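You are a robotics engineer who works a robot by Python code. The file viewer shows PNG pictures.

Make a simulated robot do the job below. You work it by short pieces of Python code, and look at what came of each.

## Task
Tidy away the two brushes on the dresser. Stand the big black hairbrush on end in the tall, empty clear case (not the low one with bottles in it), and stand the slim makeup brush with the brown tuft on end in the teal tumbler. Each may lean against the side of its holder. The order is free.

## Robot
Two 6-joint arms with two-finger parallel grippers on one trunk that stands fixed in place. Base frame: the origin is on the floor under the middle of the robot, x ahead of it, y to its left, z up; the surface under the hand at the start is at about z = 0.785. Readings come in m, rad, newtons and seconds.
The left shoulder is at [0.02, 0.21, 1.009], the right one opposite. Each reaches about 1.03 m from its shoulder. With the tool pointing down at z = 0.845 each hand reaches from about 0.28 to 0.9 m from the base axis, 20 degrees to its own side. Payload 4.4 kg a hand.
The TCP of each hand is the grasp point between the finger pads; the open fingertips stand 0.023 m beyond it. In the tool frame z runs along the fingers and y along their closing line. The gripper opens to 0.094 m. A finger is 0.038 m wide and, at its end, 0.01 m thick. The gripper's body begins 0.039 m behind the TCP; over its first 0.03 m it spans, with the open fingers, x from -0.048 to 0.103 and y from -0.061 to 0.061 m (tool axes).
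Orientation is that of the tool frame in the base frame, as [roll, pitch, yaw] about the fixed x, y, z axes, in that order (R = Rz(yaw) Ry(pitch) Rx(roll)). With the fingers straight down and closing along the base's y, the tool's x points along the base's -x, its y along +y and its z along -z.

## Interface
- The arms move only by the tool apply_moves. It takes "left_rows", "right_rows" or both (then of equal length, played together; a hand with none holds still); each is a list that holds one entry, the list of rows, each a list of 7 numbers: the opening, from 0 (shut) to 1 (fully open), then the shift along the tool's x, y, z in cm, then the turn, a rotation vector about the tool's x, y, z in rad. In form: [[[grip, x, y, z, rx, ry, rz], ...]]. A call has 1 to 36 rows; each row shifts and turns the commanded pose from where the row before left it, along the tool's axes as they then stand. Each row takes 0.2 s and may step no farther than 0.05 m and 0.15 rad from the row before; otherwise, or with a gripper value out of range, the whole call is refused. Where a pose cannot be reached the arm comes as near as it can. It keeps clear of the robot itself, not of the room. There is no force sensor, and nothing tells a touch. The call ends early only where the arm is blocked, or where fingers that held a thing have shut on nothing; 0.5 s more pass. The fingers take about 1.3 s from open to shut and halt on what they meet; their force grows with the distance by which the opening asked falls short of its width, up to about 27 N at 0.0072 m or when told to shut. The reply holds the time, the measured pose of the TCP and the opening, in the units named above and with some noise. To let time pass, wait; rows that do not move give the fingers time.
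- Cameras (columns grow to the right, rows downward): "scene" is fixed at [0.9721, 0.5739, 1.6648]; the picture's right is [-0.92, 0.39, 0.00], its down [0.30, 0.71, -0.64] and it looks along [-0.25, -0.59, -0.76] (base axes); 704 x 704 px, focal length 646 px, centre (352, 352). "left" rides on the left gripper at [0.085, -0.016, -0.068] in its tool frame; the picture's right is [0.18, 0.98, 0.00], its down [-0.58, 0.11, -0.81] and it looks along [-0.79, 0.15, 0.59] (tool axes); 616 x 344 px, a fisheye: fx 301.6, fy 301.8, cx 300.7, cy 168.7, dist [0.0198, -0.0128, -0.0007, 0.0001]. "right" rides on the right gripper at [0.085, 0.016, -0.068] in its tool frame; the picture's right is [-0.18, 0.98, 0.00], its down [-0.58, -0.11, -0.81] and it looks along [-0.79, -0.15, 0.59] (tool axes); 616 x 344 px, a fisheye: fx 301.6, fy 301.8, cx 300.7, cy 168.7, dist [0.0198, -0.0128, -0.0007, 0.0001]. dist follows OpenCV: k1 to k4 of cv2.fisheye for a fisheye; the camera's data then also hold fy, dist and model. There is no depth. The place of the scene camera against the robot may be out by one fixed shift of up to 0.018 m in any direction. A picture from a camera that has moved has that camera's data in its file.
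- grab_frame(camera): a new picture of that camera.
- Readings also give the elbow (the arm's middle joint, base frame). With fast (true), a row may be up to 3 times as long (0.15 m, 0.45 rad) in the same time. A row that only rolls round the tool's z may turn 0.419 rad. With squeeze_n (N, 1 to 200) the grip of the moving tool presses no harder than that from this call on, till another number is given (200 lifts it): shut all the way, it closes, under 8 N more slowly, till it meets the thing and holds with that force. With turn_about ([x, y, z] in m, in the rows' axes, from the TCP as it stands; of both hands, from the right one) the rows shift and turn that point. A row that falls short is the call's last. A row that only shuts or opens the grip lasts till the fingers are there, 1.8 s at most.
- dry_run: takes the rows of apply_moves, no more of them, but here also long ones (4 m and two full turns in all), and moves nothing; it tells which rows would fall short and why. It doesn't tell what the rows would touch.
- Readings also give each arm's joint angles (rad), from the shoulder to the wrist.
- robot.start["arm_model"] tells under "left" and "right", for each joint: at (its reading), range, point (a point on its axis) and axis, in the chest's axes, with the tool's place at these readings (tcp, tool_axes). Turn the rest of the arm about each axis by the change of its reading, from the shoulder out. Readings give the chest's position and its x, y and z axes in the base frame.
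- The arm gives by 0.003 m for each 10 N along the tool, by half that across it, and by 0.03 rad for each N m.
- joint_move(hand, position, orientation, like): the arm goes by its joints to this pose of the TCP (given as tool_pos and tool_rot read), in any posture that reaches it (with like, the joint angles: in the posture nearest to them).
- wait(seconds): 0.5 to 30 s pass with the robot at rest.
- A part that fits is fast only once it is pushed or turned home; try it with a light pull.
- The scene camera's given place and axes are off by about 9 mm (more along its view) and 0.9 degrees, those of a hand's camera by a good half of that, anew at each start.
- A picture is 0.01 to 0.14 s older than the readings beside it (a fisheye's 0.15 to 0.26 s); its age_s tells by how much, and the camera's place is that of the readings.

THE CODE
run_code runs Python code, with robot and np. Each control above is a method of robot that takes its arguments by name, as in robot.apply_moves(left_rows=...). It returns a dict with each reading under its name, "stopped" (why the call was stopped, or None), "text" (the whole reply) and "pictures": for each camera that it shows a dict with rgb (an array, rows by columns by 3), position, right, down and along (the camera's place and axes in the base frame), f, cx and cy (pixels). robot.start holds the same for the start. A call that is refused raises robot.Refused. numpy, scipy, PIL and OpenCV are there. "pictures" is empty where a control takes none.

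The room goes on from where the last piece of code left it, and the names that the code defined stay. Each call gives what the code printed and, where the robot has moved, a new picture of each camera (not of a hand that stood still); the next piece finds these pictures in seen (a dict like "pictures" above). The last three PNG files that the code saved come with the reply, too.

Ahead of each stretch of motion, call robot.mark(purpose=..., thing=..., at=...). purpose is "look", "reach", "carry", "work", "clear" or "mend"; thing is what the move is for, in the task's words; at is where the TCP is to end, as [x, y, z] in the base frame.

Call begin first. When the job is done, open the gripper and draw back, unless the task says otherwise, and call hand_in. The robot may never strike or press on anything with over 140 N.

Request:
begin()

```text
The code runs in /workdir/runs/start0.
t: 0.0
left_tool_pos: [0.5409, 0.1918, 1.1236]
left_tool_rot: [3.141, 0.002, 3.14]
left_grip_width: 0.0939
left_joint angles: [-0.346, 0.33, 0.0, 1.861, -0.368, 1.103, 0.539]
left_elbow: [0.1989, 0.296, 1.4366]
right_tool_pos: [0.6052, -0.3003, 1.209]
right_tool_rot: [-3.141, 0.0, -3.141]
right_grip_width: 0.0942
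right_joint angles: [-0.188, 0.372, 0.0, 1.468, -0.351, 1.382, 0.269]
right_elbow: [0.2251, -0.3146, 1.4174]
chest position: [-0.0002, 0.0007, 1.0094]
chest axes: [[1.0, 0.0, 0.0], [0.0, 1.0, 0.0], [0.0, 0.0, 1.0]]
at 0 s; pictures: scene, right, left
```

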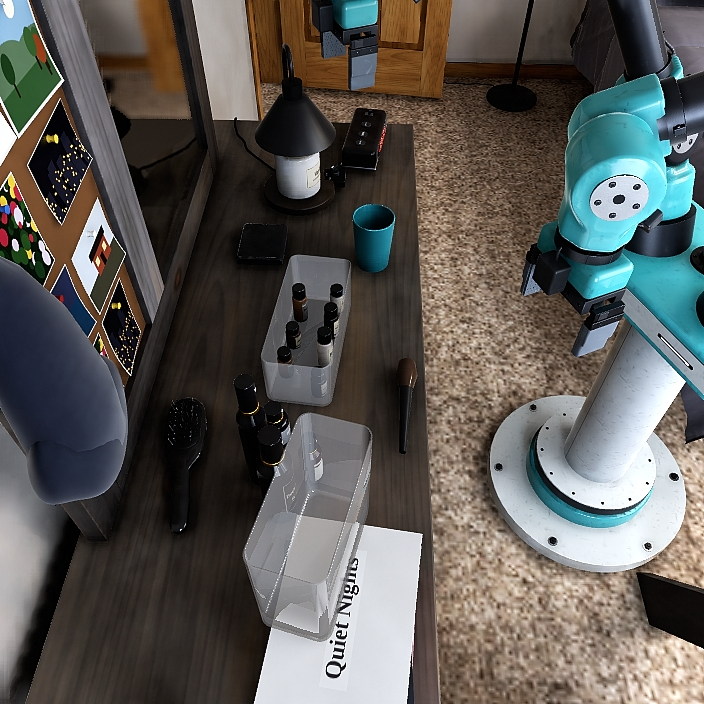

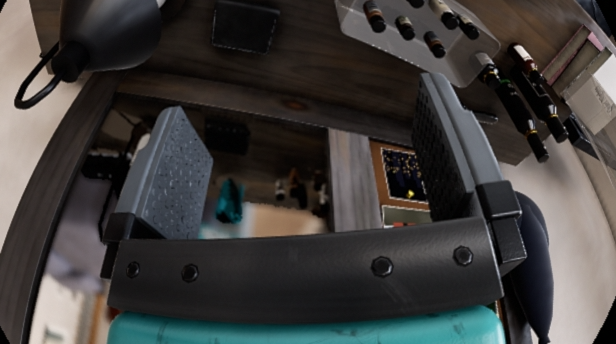

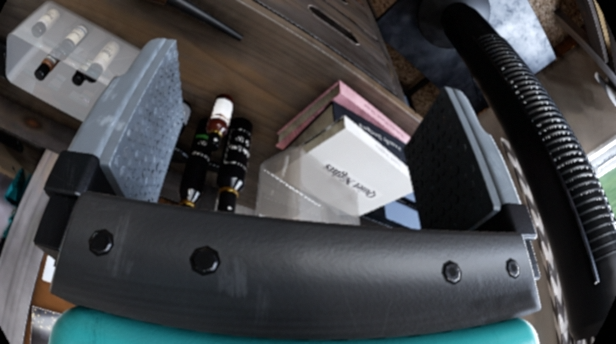

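```python
import cv2, json
from PIL import Image
print(robot.start.keys())
print(robot.start['arm_model'])
for k,p in robot.start['pictures'].items():
    print(k,{a:(b if a!='rgb' else b.shape) for a,b in p.items()})
P0=robot.start['pictures']
def crop(p,box,s,name):
    im=Image.fromarray(p['rgb']).crop(box); im=im.resize((int(im.width*s),int(im.height*s)),Image.BICUBIC); im.save(name)
def cropg(p,box,s,name,g=0.6):
    a=(255*(p['rgb']/255.)**g).astype(np.uint8)
    im=Image.fromarray(a).crop(box); im=im.resize((int(im.width*s),int(im.height*s)),Image.BICUBIC); im.save(name)
cropg(P0['scene'],(130,340,450,704),3,'a.png',0.7)
cropg(P0['scene'],(220,170,460,470),3.5,'b.png',0.7)
cropg(P0['left'],(0,0,616,344),2,'c.png',0.7)
```

```text
dict_keys(['stopped', 'text', 't', 'left_tool_pos', 'left_tool_rot', 'left_grip_width', 'left_joint angles', 'left_elbow', 'right_tool_pos', 'right_tool_rot', 'right_grip_width', 'right_joint angles', 'right_elbow', 'chest position', 'chest axes', 'pictures', 'arm_model'])
{'left': {'at': [-0.3461, 0.32952, 0.0, 1.86, -0.36896, 1.10375, 0.53861], 'range': [[-2.25147, 2.25147], [-1.46608, 2.05949], [0.0, 0.0], [0.03491, 2.56563], [-2.86234, 2.86234], [-2.00713, 2.00713], [-3.00197, 3.00197]], 'point': [[0.02, 0.1484, -0.1677], [0.02, 0.2096, 0.0], [0.0627, 0.2407, 0.13], [0.1988, 0.2962, 0.4253], [0.312, 0.2457, 0.4061], [0.5413, 0.1909, 0.2927], [0.5413, 0.1908, 0.2227]], 'axis': [[0.0, 0.3429, 0.9394], [0.3392, 0.8837, -0.3226], [0.0, 0.0, 0.0], [0.3392, 0.8837, -0.3226], [-0.7664, 0.4585, 0.45], [0.5131, 0.8583, -0.0006], [0.0001, 0.0006, 1.0]], 'slides': [False, False, False, False, False, False, False], 'tcp': [0.5413, 0.1908, 0.1157], 'tool_axes': [[-1.0, 0.0002, 0.0001], [0.0002, 1.0, -0.0006], [-0.0001, -0.0006, -1.0]]}, 'right':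 {'at': [-0.18884, 0.37123, 0.0, 1.46765, -0.34994, 1.383, 0.26878], 'range': [[-2.25147, 2.25147], [-1.46608, 2.05949], [0.0, 0.0], [0.03491, 2.56563], [-2.86234, 2.86234], [-2.00713, 2.00713], [-3.00197, 3.00197]], 'point': [[0.02, -0.1484, -0.1677], [0.02, -0.2096, 0.0], [0.07, -0.2455, 0.1261], [0.2241, -0.3173, 0.4087], [0.3471, -0.298, 0.4245], [0.6044, -0.3004, 0.3774], [0.6044, -0.3004, 0.3074]], 'axis': [[0.0, 0.3429, -0.9394], [-0.1877, 0.9227, 0.3368], [0.0, 0.0, 0.0], [-0.1877, 0.9227, 0.3368], [0.9472, 0.2609, -0.1867], [-0.2655, 0.9641, 0.0], [0.0, 0.0, -1.0]], 'slides': [False, False, False, False, False, False, False], 'tcp': [0.6044, -0.3004, 0.2004], 'tool_axes': [[-1.0, -0.0001, 0.0], [-0.0001, 1.0, 0.0], [0.0, 0.0, -1.0]]}}
scene {'position': array([0.9721, 0.5739, 1.6648]), 'right': array([-0.9223,  0.3864,  0.    ]), 'down': array([ 0.2955,  0.7054, -0.6443]), 'along': array([-0.2489, -0.5942, -0.7648]), 'f': 645.8, 'cx': 352.0, 'cy': 352.0, 'age_s': 0.037, 'rgb': (704, 704, 3)}
right {'position': array([ 0.5196, -0.2848,  1.2779]), 'right': array([ 0.1848,  0.9828, -0.    ]), 'down': array([ 0.5808, -0.1091,  0.8067]), 'along': array([ 0.7927, -0.1491, -0.591 ]), 'f': 301.6, 'cx': 300.7, 'cy': 168.7, 'fy': 301.8, 'dist': array([ 0.0198, -0.0128, -0.0007,  0.0001]), 'model': 'fisheye', 'age_s': 0.198, 'rgb': (344, 616, 3)}
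left {'position': array([0.4558, 0.1756, 1.1922]), 'right': array([-1.837e-01,  9.830e-01,  4.000e-04]), 'down': array([0.5831, 0.1086, 0.8051]), 'along': array([ 0.7914,  0.1481, -0.5932]), 'f': 301.6, 'cx': 300.7, 'cy': 168.7, 'fy': 301.8, 'dist': array([ 0.0198, -0.0128, -0.0007,  0.0001]), 'model': 'fisheye', 'age_s': 0.211, 'rgb': (344, 616, 3)}
at 0 s; pictures: a.png, b.png, c.png
```

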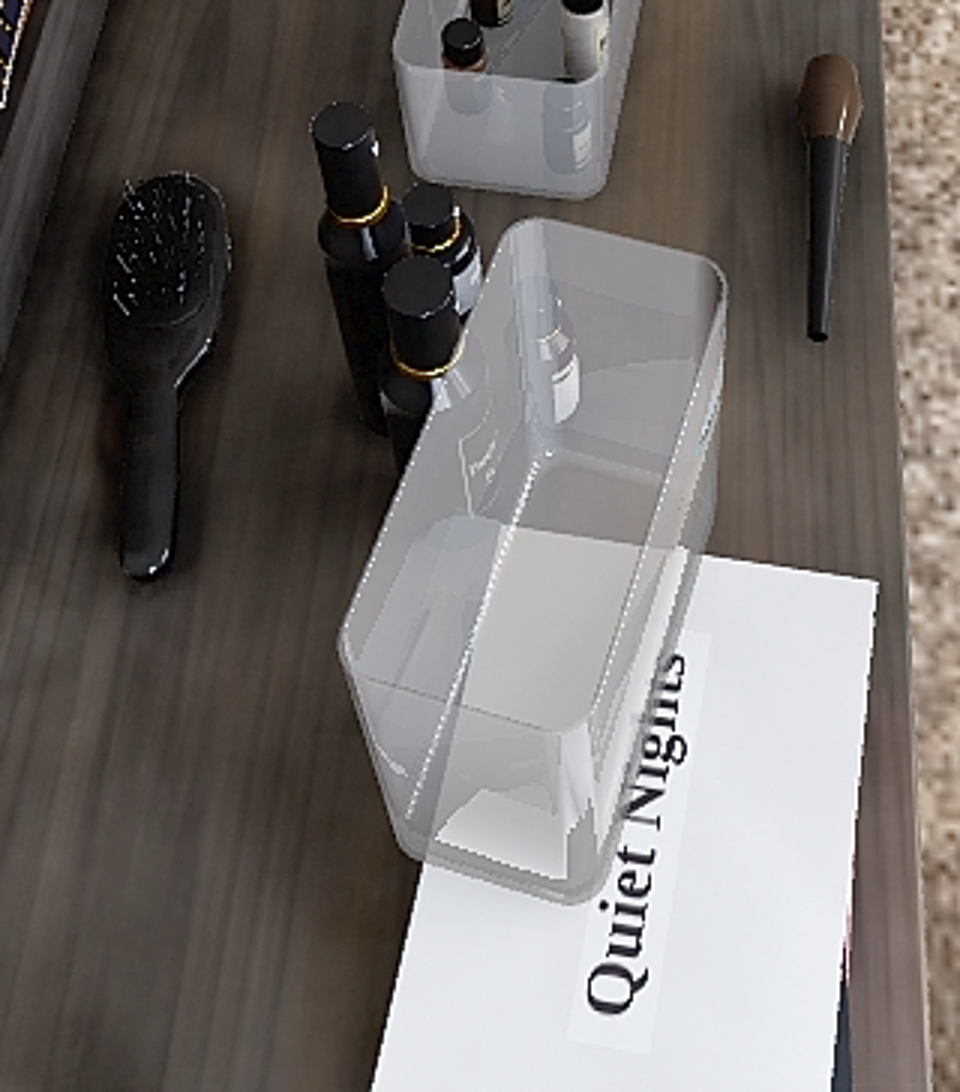

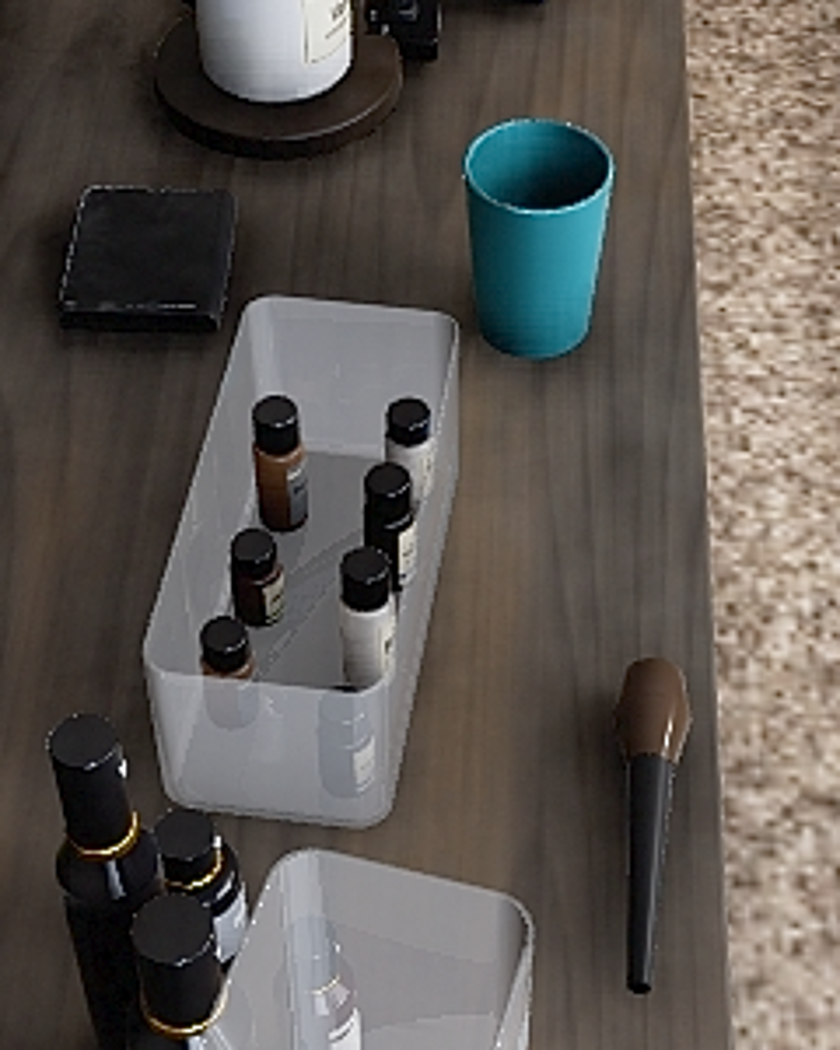

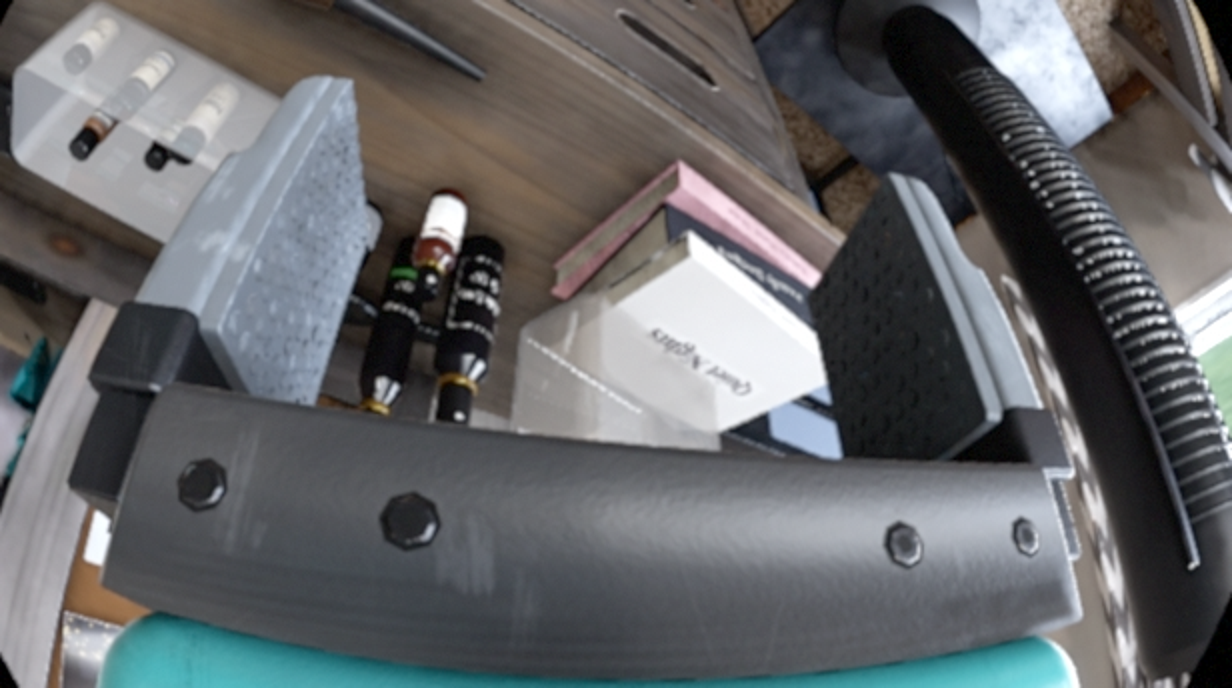

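```python
from scipy.spatial.transform import Rotation as Rot
np.set_printoptions(precision=4,suppress=True)
def ray(p,u,v):
    if p.get('model')=='fisheye':
        K=np.array([[p['f'],0,p['cx']],[0,p['fy'],p['cy']],[0,0,1]])
        xd=(u-p['cx'])/p['f']; yd=(v-p['cy'])/p['fy']; td=np.hypot(xd,yd); t=td; k=p['dist']
        for _ in range(20):
            t=td/(1+k[0]*t**2+k[1]*t**4+k[2]*t**6+k[3]*t**8)
        c=np.array([np.sin(t)*xd/max(td,1e-9),np.sin(t)*yd/max(td,1e-9),np.cos(t)])
    else:
        c=np.array([(u-p['cx'])/p['f'],(v-p['cy'])/p['f'],1])
    d=c[0]*np.array(p['right'])+c[1]*np.array(p['down'])+c[2]*np.array(p['along'])
    return np.array(p['position']),d/np.linalg.norm(d)
def proj(p,X):
    d=np.array(X)-p['position']; c=np.array([d@p['right'],d@p['down'],d@p['along']])
    if p.get('model')=='fisheye':
        r=np.hypot(c[0],c[1]); t=np.arctan2(r,c[2]); k=p['dist']
        td=t*(1+k[0]*t**2+k[1]*t**4+k[2]*t**6+k[3]*t**8)
        return np.array([p['cx']+p['f']*td*c[0]/r,p['cy']+p['fy']*td*c[1]/r])
    return np.array([p['cx']+p['f']*c[0]/c[2],p['cy']+p['f']*c[1]/c[2]])
def onz(p,u,v,z):
    o,d=ray(p,u,v); return o+d*(z-o[2])/d[2]
def tri(*obs):
    A=np.zeros((3,3));b=np.zeros(3);R=[]
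    for p,u,v in obs:
        o,d=ray(p,u,v);M=np.eye(3)-np.outer(d,d);A+=M;b+=M@o;R.append((o,M))
    X=np.linalg.solve(A,b); return X,[round(float(np.linalg.norm(M@(X-o))),4) for o,M in R]
S=P0['scene'];L=P0['left'];Rr=P0['right']
print('mk tip',tri((S,403,452),(L,242,38)))
print('mk ferrule',tri((S,406,387),(L,168,0)))
print('book corner',tri((S,422.5,534),(L,345,116)))
for n,(u,v) in dict(mk_tip=(403,452),mk_tuft=(407,358),hb_end=(178,532),hb_head=(190,398),tumb_bot=(372,262),edge1=(413,125),edge2=(440,700),mirrorfoot=(108,538),mirrorfoot2=(217,160)).items():
    print(n,onz(S,u,v,0.79))
print(proj(S,robot.start['left_tool_pos']),proj(S,robot.start['right_tool_pos']))
cropg(P0['right'],(0,0,616,344),2,'c.png',0.6)
cropg(P0['scene'],(0,0,704,704),1.7,'a.png',0.6)
```

```text
mk tip (array([0.691 , 0.1234, 0.7917]), [0.0081, 0.0081])
mk ferrule (array([0.6339, 0.0122, 0.7941]), [0.0073, 0.0073])
book corner (array([0.7458, 0.2873, 0.8757]), [0.0089, 0.0089])
mk_tip [0.6929 0.1141 0.79  ]
mk_tuft [ 0.6036 -0.0557  0.79  ]
hb_end [1.048  0.1092 0.79  ]
hb_head [ 0.9759 -0.1177  0.79  ]
tumb_bot [ 0.5591 -0.3081  0.79  ]
edge1 [ 0.2573 -0.7353  0.79  ]
edge2 [0.8027 0.4469 0.79  ]
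mirrorfoot [1.1421 0.0796 0.79  ]
mirrorfoot2 [ 0.7524 -0.7762  0.79  ]
[567.8068 310.3513] [352.4046  61.5969]
at 0 s; pictures: c.png, a.png
```

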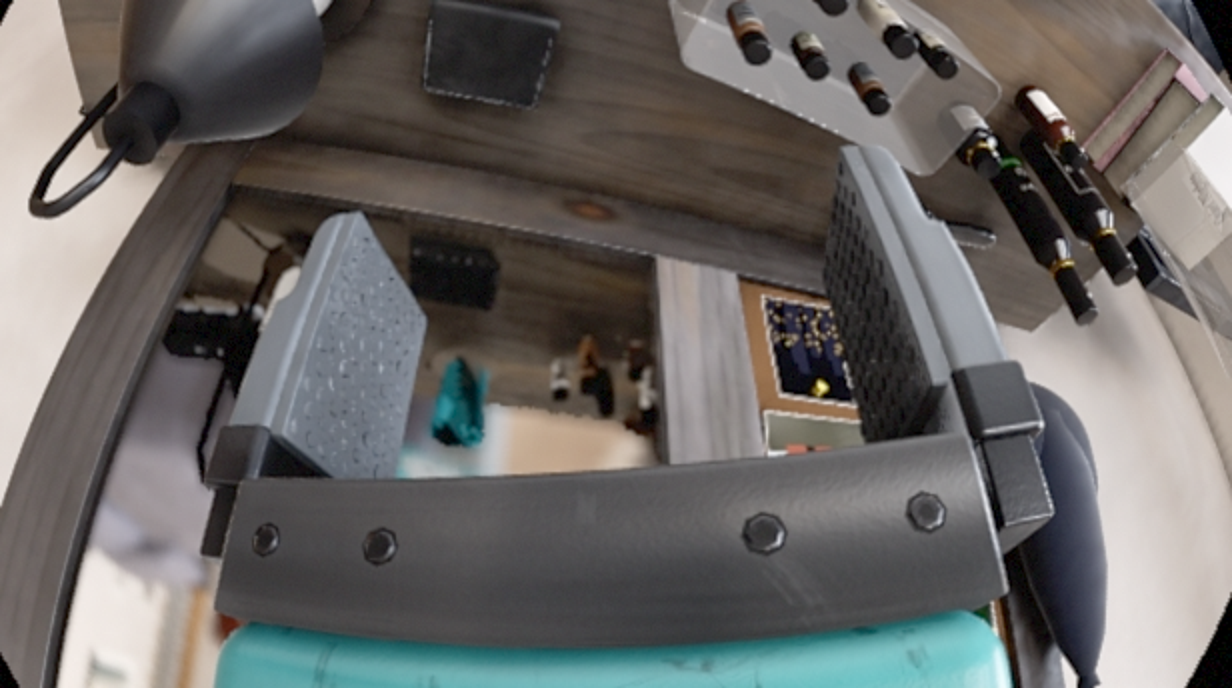

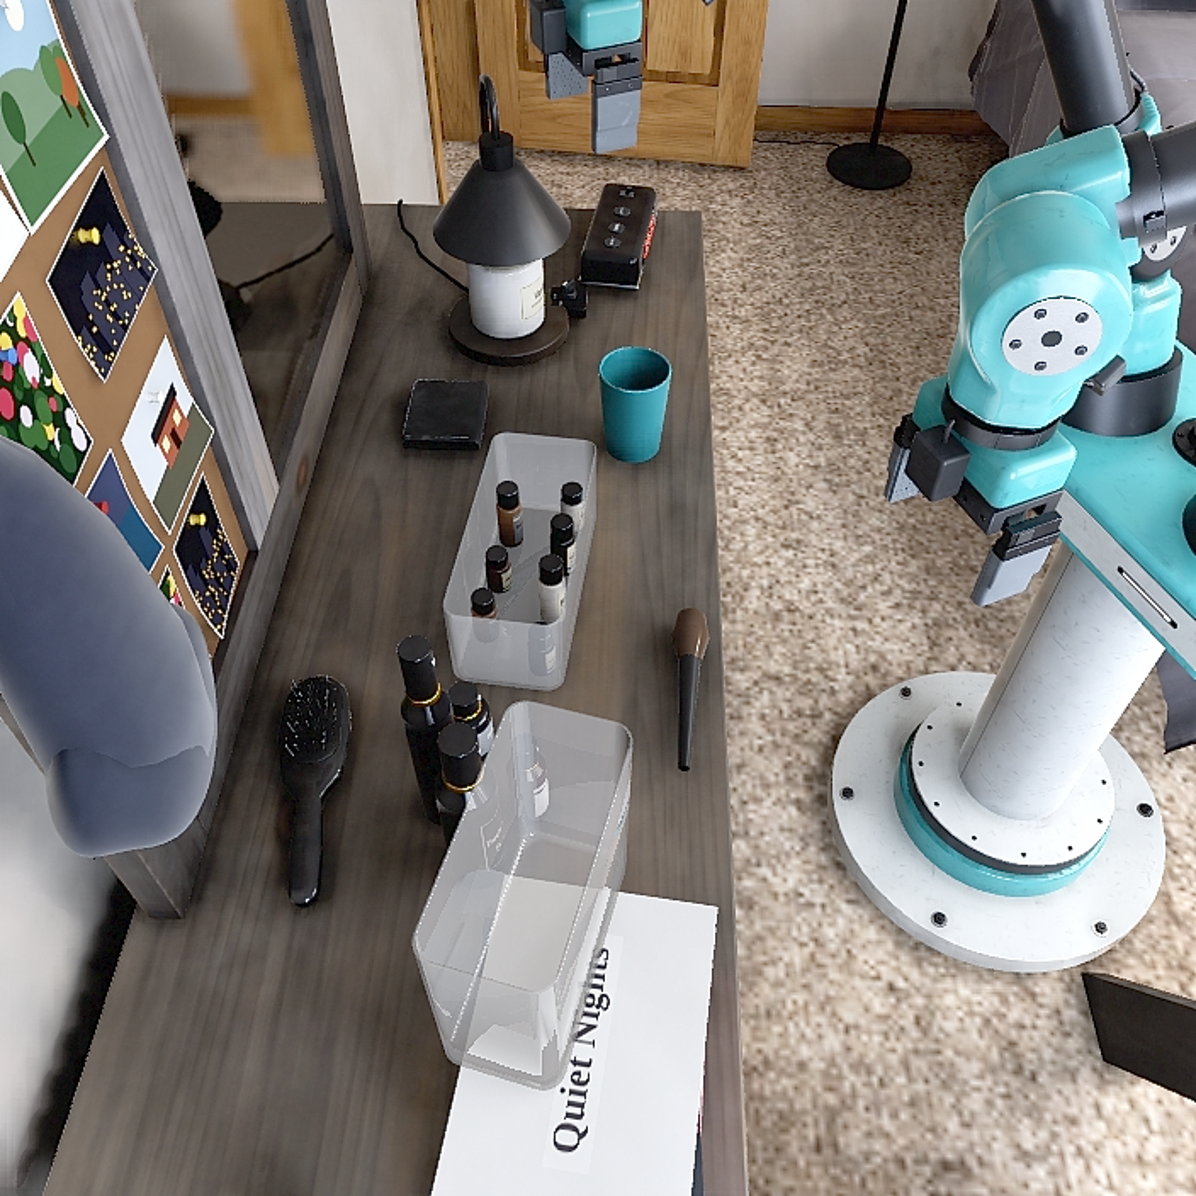

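```python
def avg(cam,n=6):
    ps=[robot.grab_frame(camera=cam)['pictures'][cam] for _ in range(n)]
    p=dict(ps[-1]); p['rgb']=np.mean([q['rgb'].astype(float) for q in ps],0).round().astype(np.uint8)
    for k in ['position','right','down','along']: p[k]=np.mean([q[k] for q in ps],0)
    return p
S=avg('scene');L=avg('left');Rr=avg('right')
from PIL import ImageDraw
def grid(p,box,s,name,g=0.6,step=20,pts=None,lines=None):
    a=(255*(p['rgb']/255.)**g).astype(np.uint8)
    im=Image.fromarray(a).crop(box); im=im.resize((int(im.width*s),int(im.height*s)),Image.BICUBIC)
    d=ImageDraw.Draw(im)
    f=lambda u,v:((u+0.5-box[0])*s,(v+0.5-box[1])*s)
    for u in range((box[0]//step+1)*step,box[2],step):
        x,_=f(u,0); d.line([(x,0),(x,8)],fill='yellow'); d.text((x+2,8),str(u),fill='yellow')
        for v in range((box[1]//step+1)*step,box[3],step):
            x,y=f(u,v); d.ellipse([x-1,y-1,x+1,y+1],fill='yellow')
    for v in range((box[1]//step+1)*step,box[3],step):
        _,y=f(0,v); d.line([(0,y),(8,y)],fill='yellow'); d.text((10,y-5),str(v),fill='yellow')
    for X in (pts if pts is not None else []):
        x,y=f(*proj(p,X)); d.ellipse([x-3,y-3,x+3,y+3],outline='red')
    for ln in (lines if lines is not None else []):
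        d.line([f(*proj(p,X)) for X in ln],fill='lime')
    im.save(name)
grid(S,(150,260,440,560),4,'a.png')
grid(Rr,(320,0,616,180),4,'b.png')
grid(L,(0,0,440,230),3,'c.png')
print(L['position'],Rr['position'])
```

```text
[0.4558 0.1756 1.1922] [ 0.5196 -0.2848  1.2779]
at 0 s; pictures: a.png, b.png, c.png
```

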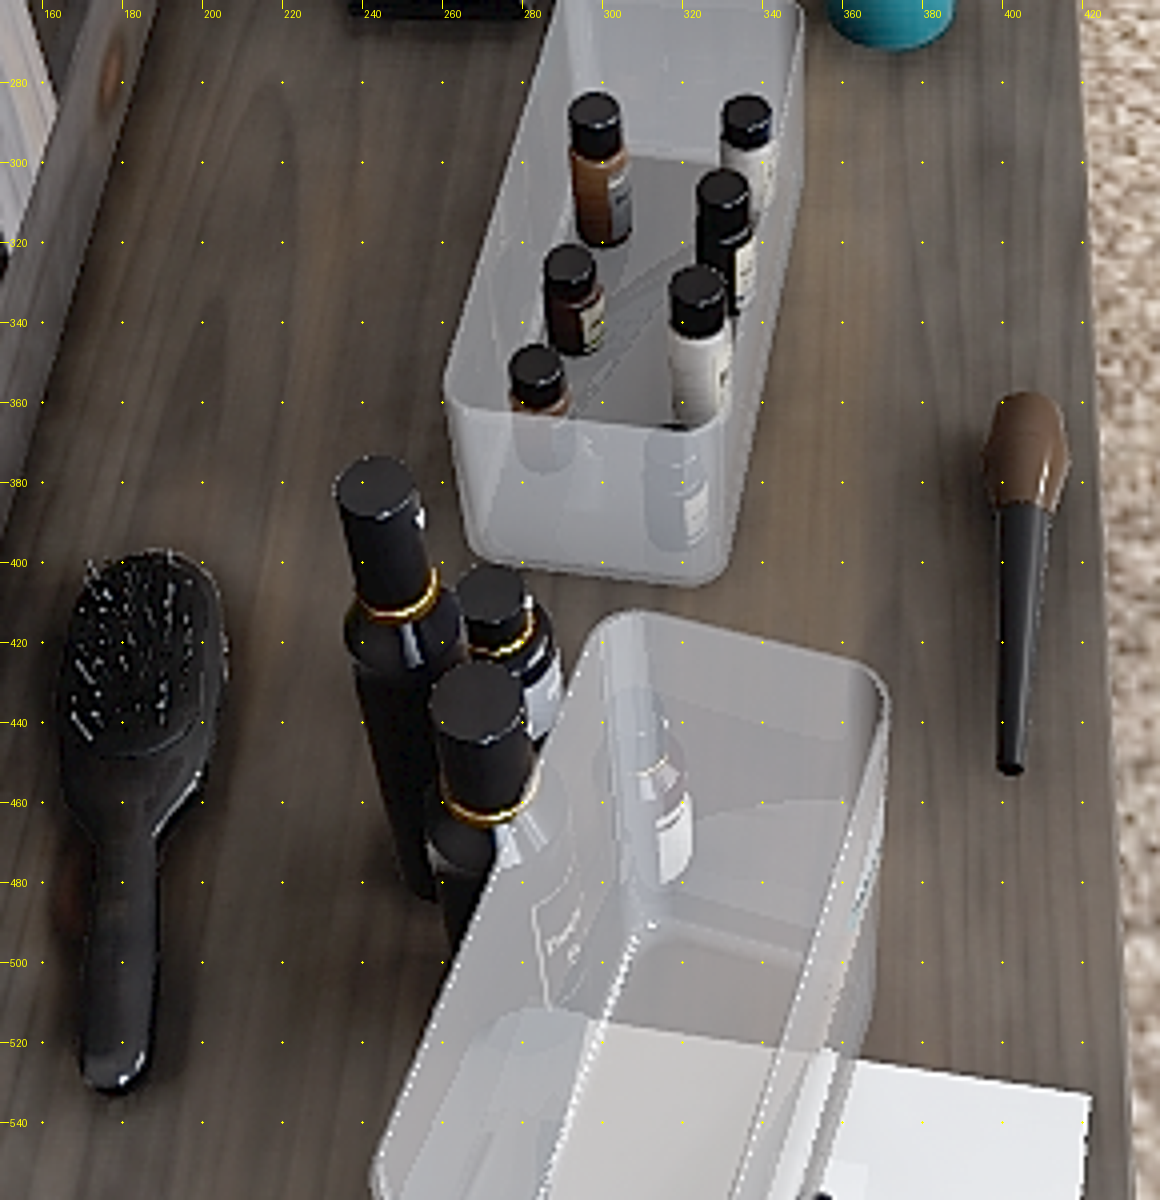

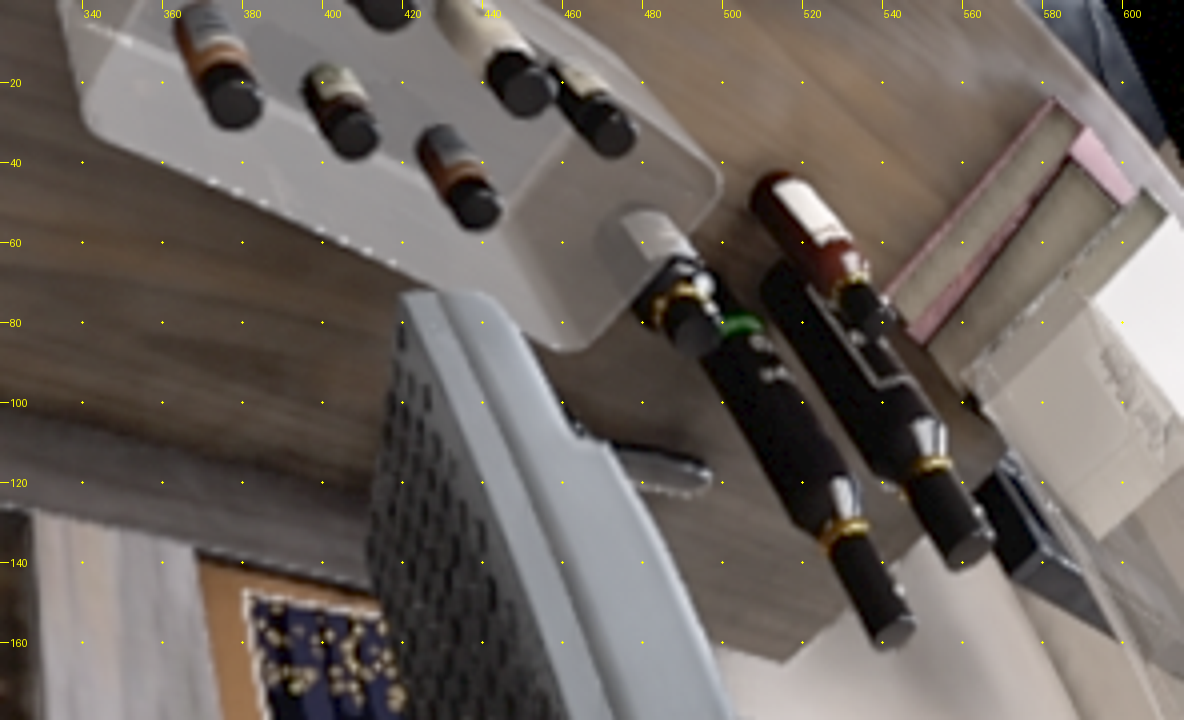

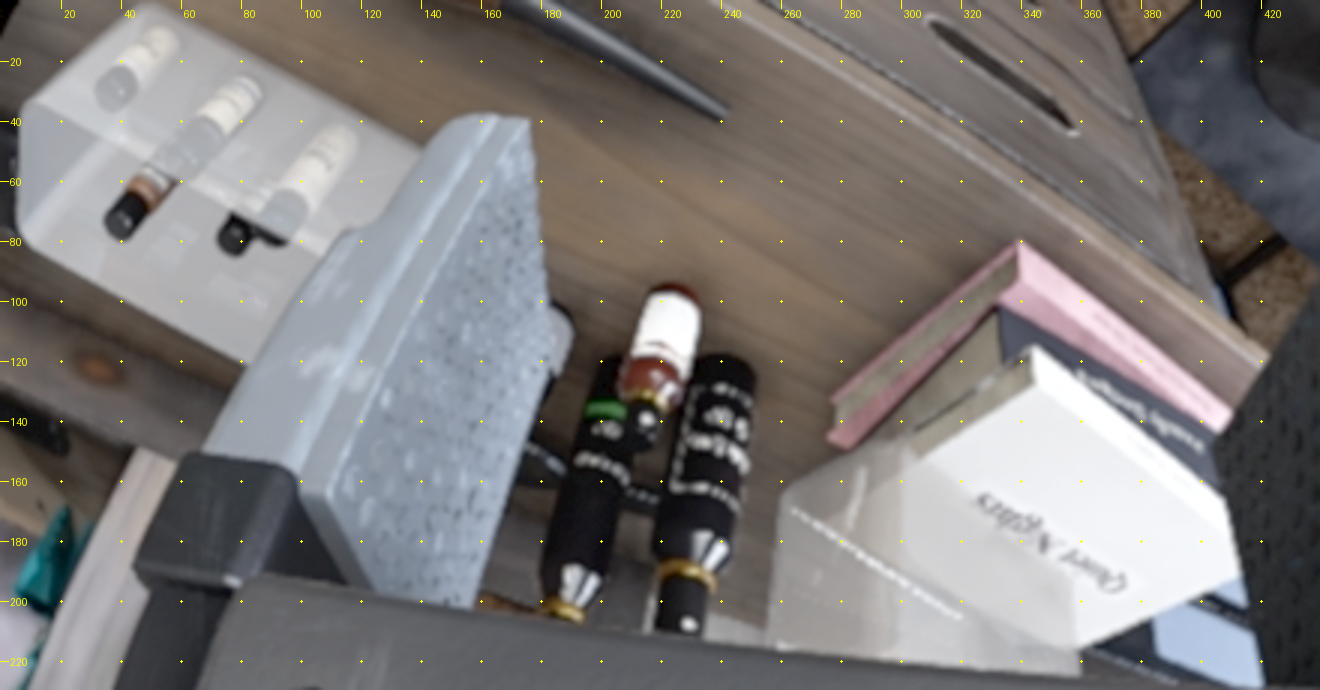

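```python
def Rm(rpy): return Rot.from_euler('xyz',rpy).as_matrix()
def fingerlines(pos,R,w):
    out=[]
    for s in (1,-1):
        out.append([pos+R@np.array(q) for q in [(-0.019,s*w/2,0.023),(0.019,s*w/2,0.023),(0.019,s*(w/2+0.01),0.023),(-0.019,s*(w/2+0.01),0.023),(-0.019,s*w/2,0.023)]])
    return out
st=robot.start
fl=fingerlines(np.array(st['left_tool_pos']),Rm(st['left_tool_rot']),0.094)+fingerlines(np.array(st['right_tool_pos']),Rm(st['right_tool_rot']),0.094)
grid(S,(500,160,680,380),5,'a.png',lines=fl)
grid(S,(290,0,400,110),8,'b.png',lines=fl,step=10)
grid(S,(230,400,430,660),4.5,'c.png',g=1.0)
```

```text
at 0 s; pictures: a.png, b.png, c.png
```

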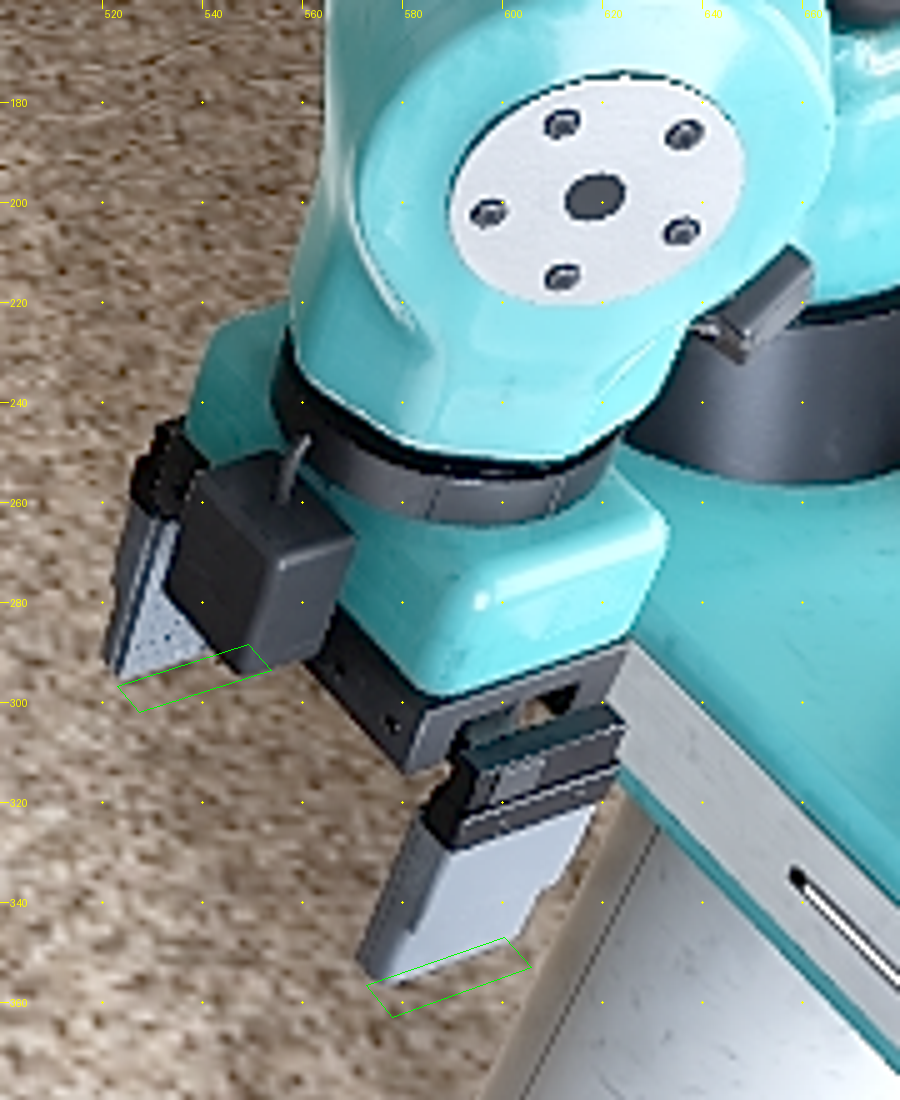

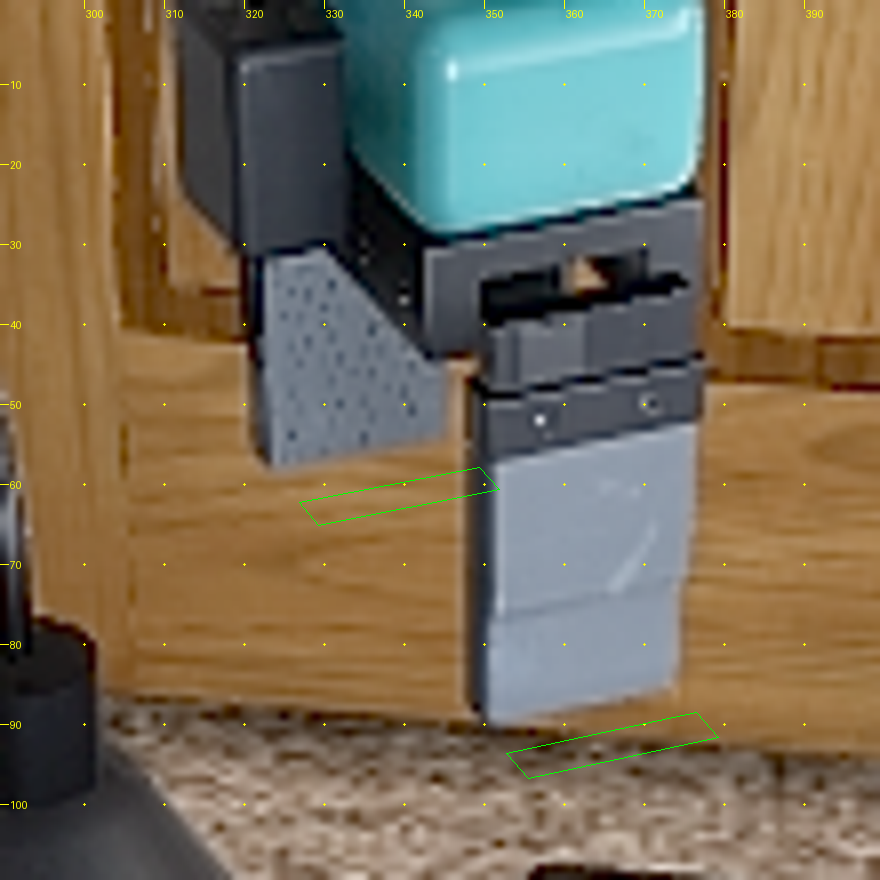

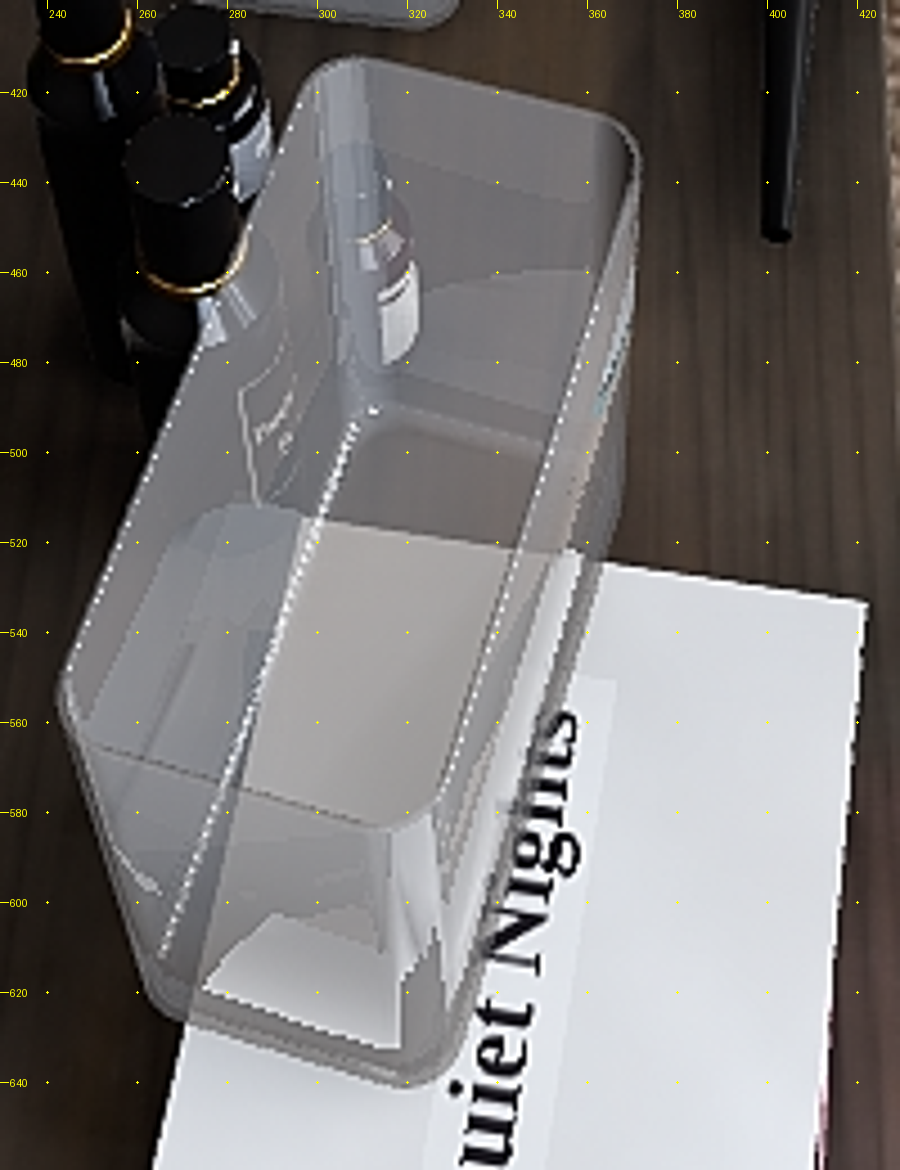

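```python
from scipy.optimize import least_squares
S['cam']='scene';L['cam']='left';Rr['cam']='right'
CAL={'scene':np.zeros(6),'left':np.zeros(6),'right':np.zeros(6)}
def cor(p,cal=None):
    c=(cal or CAL)[p['cam']]
    A=np.array([p['right'],p['down'],p['along']]).T
    q=dict(p); q['position']=np.array(p['position'])+A@c[:3]
    B=A@Rot.from_rotvec(c[3:]).as_matrix(); q['right'],q['down'],q['along']=B.T
    return q
V={'S':S,'L':L,'R':Rr}
tracks={
'A':dict(S=(298,287.5),R=(378,27),L=(40,75)),
'B':dict(S=(291.5,325),R=(408,34.5),L=(77.5,80.5)),
'C':dict(S=(283.5,350.5),R=(439,52.5)),
'D':dict(S=(323.5,331),R=(451.5,23)),
'E':dict(S=(317.5,370),R=(472.5,34)),
'T1':dict(S=(243.5,381),R=(543,157)),
'T1r':dict(S=(248.5,405),R=(530.5,133),L=(187.5,204.5)),
'T2':dict(S=(269,434.5),R=(562,136)),
'T2r':dict(S=(272,455),R=(551,118),L=(228,192)),
'T3':dict(S=(272,408),R=(494.5,84)),
'T4':dict(S=(308,438),R=(538,80),L=(212,145)),
'book':dict(S=(422,533.5),R=(611,53),L=(344,127.5)),
'hbend':dict(S=(178,529),R=(497,119)),
'mktip':dict(S=(402,451.5),L=(242,38)),
'knot':dict(S=(177,277),R=(295,104),L=(33,122)),
}
pl,Rl=np.array(st['left_tool_pos']),Rm(st['left_tool_rot']);pr,Rrr=np.array(st['right_tool_pos']),Rm(st['right_tool_rot'])
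known=[('S',pr+Rrr@[-.019,-.047,.023],(323.3,57.8),1),('S',pr+Rrr@[.019,-.047,.023],(345.5,54),1),('S',pr+Rrr@[-.019,.057,.023],(350.3,90.4),1),('S',pr+Rrr@[.019,.057,.023],(374.2,85.5),1),
('S',pl+Rl@[-.019,-.047,.023],(523.5,295),1),('S',pl+Rl@[-.019,.047,.023],(571,351),1),('S',pl+Rl@[-.019,.057,.023],(576.3,357.3),1),('S',pl+Rl@[.019,.057,.023],(603.3,347),1),
('L',pl+Rl@[.019,-.047,.023],(176,39),3),('L',pl+Rl@[.019,.047,.023],(446,87),3),('L',pl+Rl@[-.019,.047,.023],(404,146),3),
('R',pr+Rrr@[.019,-.047,.023],(181,106),3),('R',pr+Rrr@[-.019,-.047,.023],(213,159),3),('R',pr+Rrr@[.019,.047,.023],(420,73),3),('R',pr+Rrr@[-.019,.047,.023],(411,137),3)]
for k in known: print(k[0],proj(V[k[0]],k[1])-k[2])
def BA(verbose=True):
    global CAL,PTS
    names=list(tracks); X0=np.array([tri(*[(cor(V[c]),*uv) for c,uv in tracks[n].items()])[0] for n in names])
    def res(x):
        cal={'scene':x[:6],'left':x[6:12],'right':x[12:18]}; X=x[18:].reshape(-1,3); W={k:cor(p,cal) for k,p in V.items()}
        r=[x[:3]/0.011,x[3:6]/0.01,x[6:9]/0.003,x[9:12]/0.006,x[12:15]/0.003,x[15:18]/0.006]
        for n,Xi in zip(names,X):
            for c,uv in tracks[n].items(): r.append((proj(W[c],Xi)-uv)/1.0)
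        for c,Xi,uv,s in known: r.append((proj(W[c],Xi)-uv)/s)
        return np.concatenate(r)
    sol=least_squares(res,np.r_[CAL['scene'],CAL['left'],CAL['right'],X0.ravel()],loss='soft_l1',f_scale=1.5,x_scale=0.01)
    x=sol.x; CAL={'scene':x[:6],'left':x[6:12],'right':x[12:18]}; PTS=dict(zip(names,x[18:].reshape(-1,3)))
    print(CAL)
    if verbose:
        for n in names: print(n,PTS[n],{c:(proj(cor(V[c]),PTS[n])-uv).round(1).tolist() for c,uv in tracks[n].items()})
        print([(k[0],(proj(cor(V[k[0]]),k[1])-k[2]).round(1).tolist()) for k in known])
BA()
```

```text
S [6.0288 7.4117]
S [6.4543 6.7093]
S [5.232  6.4467]
S [5.1693 6.2349]
S [3.9603 7.072 ]
S [1.7198 5.6781]
S [1.6444 5.6816]
S [2.4812 6.0769]
L [10.0836 25.2663]
L [-24.3345  13.2071]
L [-17.0412  10.5122]
R [ 0.8792 -6.4918]
R [ 3.2728 -3.3991]
R [-2.9967 -9.0811]
R [-1.171  -4.9151]
{'scene': array([-0.0064,  0.0006,  0.0054, -0.0066,  0.013 ,  0.0055]), 'left': array([-0.0019,  0.0029,  0.0143, -0.0054, -0.0059, -0.0114]), 'right': array([-0.0005, -0.0024, -0.0003,  0.0021,  0.0038, -0.0071])}
A [ 0.7377 -0.2088  0.8634] {'S': [-0.4, 0.1], 'R': [0.2, -0.6], 'L': [-0.2, 0.3]}
B [ 0.7712 -0.1534  0.8361] {'S': [-0.1, 0.3], 'R': [0.1, -0.2], 'L': [-0.4, 0.1]}
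C [ 0.8047 -0.098   0.8455] {'S': [-0.1, -0.0], 'R': [0.1, -0.1]}
D [ 0.7352 -0.0927  0.8683] {'S': [0.1, 0.0], 'R': [-0.0, 0.1]}
E [ 0.7684 -0.0386  0.8451] {'S': [-0.3, -0.1], 'R': [0.2, -0.2]}
T1 [0.9033 0.0694 1.0167] {'S': [-0.0, -0.0], 'R': [0.0, -0.0]}
T1r [0.9029 0.069  0.963 ] {'S': [0.2, 0.4], 'R': [0.2, 0.6], 'L': [-0.6, -0.3]}
T2 [0.895  0.1344 0.982 ] {'S': [0.2, 0.1], 'R': [-0.2, 0.2]}
T2r [0.8958 0.1344 0.9346] {'S': [0.0, -0.4], 'R': [-0.5, 0.1], 'L': [0.7, -0.0]}
T3 [0.8628 0.0188 0.8682] {'S': [-0.3, -0.1], 'R': [0.2, -0.3]}
T4 [0.8361 0.1018 0.89  ] {'S': [-0.2, -0.2], 'R': [-0.1, -0.5], 'L': [0.3, 0.3]}
book [0.7568 0.2899 0.8923] {'S': [-1.5, -0.4], 'R': [1.0, -1.1], 'L': [0.8, -0.1]}
hbend [1.0412 0.1143 0.7963] {'S': [0.4, 0.2], 'R': [-0.5, 0.7]}
mktip [0.6956 0.1282 0.8005] {'S': [0.3, 0.3], 'L': [-0.3, 0.1]}
knot [ 0.9209 -0.372   0.8115] {'S': [0.7, 1.0], 'R': [-0.4, 1.0], 'L': [-0.5, 0.1]}
[('S', [-0.0, 0.3]), ('S', [0.5, -0.4]), ('S', [-0.1, -0.4]), ('S', [-0.1, -0.6]), ('S', [1.2, 1.2]), ('S', [-0.4, -0.3]), ('S', [-0.4, -0.3]), ('S', [0.3, -0.1]), ('L', [4.1, 0.2]), ('L', [-3.3, -2.0]), ('L', [-2.4, 2.5]), ('R', [1.2, -1.1]), ('R', [3.2, 1.4]), ('R', [-2.0, -1.3]), ('R', [-1.2, 1.7])]
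at 0 s; pictures: none, as the robot has not moved
```

```python
Sc,Lc,Rc=cor(S),cor(L),cor(Rr)
for n,(u,v,z) in dict(mk_tip=(402,451.5,.793),mk_ferr=(405.5,387,.798),mk_tuft=(406.5,359,.80),hb_end=(178,530,.795),hb_neck=(181,470,.797),hb_headtip=(190,398,.80),hb_l=(164,440,.80),hb_r=(206,425,.80),hb_hl=(171,510,.797),hb_hr=(189,510,.797),tumb_bot=(372,260,.785),edge1=(413,125,.785),edge2=(440,700,.785),mirrorfoot=(108,538,.785),mirrorfoot2=(217,160,.785),mk_l=(395.5,376,.80),mk_r=(416.5,376,.80),f_l=(399,387,.798),f_r=(412,387,.798),t_l=(398.7,450,.793),t_r=(405.5,450,.793)).items():
    print(n,onz(Sc,u,v,z))
print('case bottom')
for uv in [(262,624),(326,645),(372,497),(308,484)]: print(onz(Sc,*uv,0.892))
for z in (1.0,1.02,1.04,1.06):
    print(z,[onz(Sc,*uv,z)[:2] for uv in [(238,561),(325,587),(375,428),(300,409)]])
# top-down rectification
def topview(p,z,x0,x1,y0,y1,s,name,g=0.6):
    xs=np.arange(x1,x0,-1/s);ys=np.arange(y1,y0,-1/s)
    Y,X=np.meshgrid(ys,xs);D=np.stack([X,Y,np.full_like(X,z)],-1)-p['position']
    c=np.stack([D@p['right'],D@p['down'],D@p['along']],-1)
    if p.get('model')=='fisheye':
        r=np.hypot(c[...,0],c[...,1]);t=np.arctan2(r,c[...,2]);k=p['dist'];td=t*(1+k[0]*t**2+k[1]*t**4+k[2]*t**6+k[3]*t**8)
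        u=p['cx']+p['f']*td*c[...,0]/r;v=p['cy']+p['fy']*td*c[...,1]/r
    else: u=p['cx']+p['f']*c[...,0]/c[...,2];v=p['cy']+p['f']*c[...,1]/c[...,2]
    a=(255*(p['rgb']/255.)**g).astype(np.uint8)
    im=Image.fromarray(cv2.remap(a,u.astype('f4'),v.astype('f4'),cv2.INTER_CUBIC));d=ImageDraw.Draw(im)
    for x in np.arange(np.ceil(x0*20)/20,x1,0.05):
        d.text((2,(x1-x)*s-5),'%.2f'%x,fill='yellow')
        for y in np.arange(np.ceil(y0*20)/20,y1,0.05):
            a,b=(y1-y)*s,(x1-x)*s; d.ellipse([a-1.5,b-1.5,a+1.5,b+1.5],fill='yellow')
    for y in np.arange(np.ceil(y0*20)/20,y1,0.05): d.text(((y1-y)*s-10,2),'%.2f'%y,fill='yellow')
    im.save(name)
topview(Sc,0.795,0.4,1.2,-0.6,0.5,1100,'a.png')
grid(S,(340,190,410,280),10,'b.png',step=10)
grid(S,(140,385,230,545),7,'c.png',g=0.45,step=10)
```

```text
mk_tip [0.6934 0.1238 0.793 ]
mk_ferr [0.6348 0.0176 0.798 ]
mk_tuft [ 0.6073 -0.0341  0.8   ]
hb_end [1.0422 0.1147 0.795 ]
hb_neck [1.015  0.0233 0.797 ]
hb_headtip [ 0.9692 -0.0996  0.8   ]
hb_l [ 1.0263 -0.0369  0.8   ]
hb_r [ 0.9591 -0.0383  0.8   ]
hb_hl [1.044  0.0817 0.797 ]
hb_hr [1.0202 0.0919 0.797 ]
tumb_bot [ 0.5501 -0.3004  0.785 ]
edge1 [ 0.2495 -0.712   0.785 ]
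edge2 [0.8029 0.4513 0.785 ]
mirrorfoot [1.1369 0.0821 0.785 ]
mirrorfoot2 [ 0.74   -0.7556  0.785 ]
mk_l [ 0.6408 -0.0083  0.8   ]
mk_r [0.6083 0.0056 0.8   ]
f_l [0.6448 0.0134 0.798 ]
f_r [0.6249 0.0219 0.798 ]
t_l [0.6969 0.1193 0.793 ]
t_r [0.6872 0.1235 0.793 ]
case bottom
[0.974  0.3157 0.892 ]
[0.9153 0.3658 0.892 ]
[0.792  0.2205 0.892 ]
[0.8619 0.17   0.892 ]
1.0 [array([0.9774, 0.2808]), array([0.9039, 0.3421]), array([0.7765, 0.1876]), array([0.8502, 0.1257])]
1.02 [array([0.9774, 0.2896]), array([0.9062, 0.3489]), array([0.7826, 0.1991]), array([0.8541, 0.1391])]
1.04 [array([0.9774, 0.2983]), array([0.9084, 0.3558]), array([0.7887, 0.2107]), array([0.8579, 0.1525])]
1.06 [array([0.9773, 0.307 ]), array([0.9106, 0.3627]), array([0.7947, 0.2222]), array([0.8617, 0.1659])]
at 0 s; pictures: a.png, b.png, c.png
```

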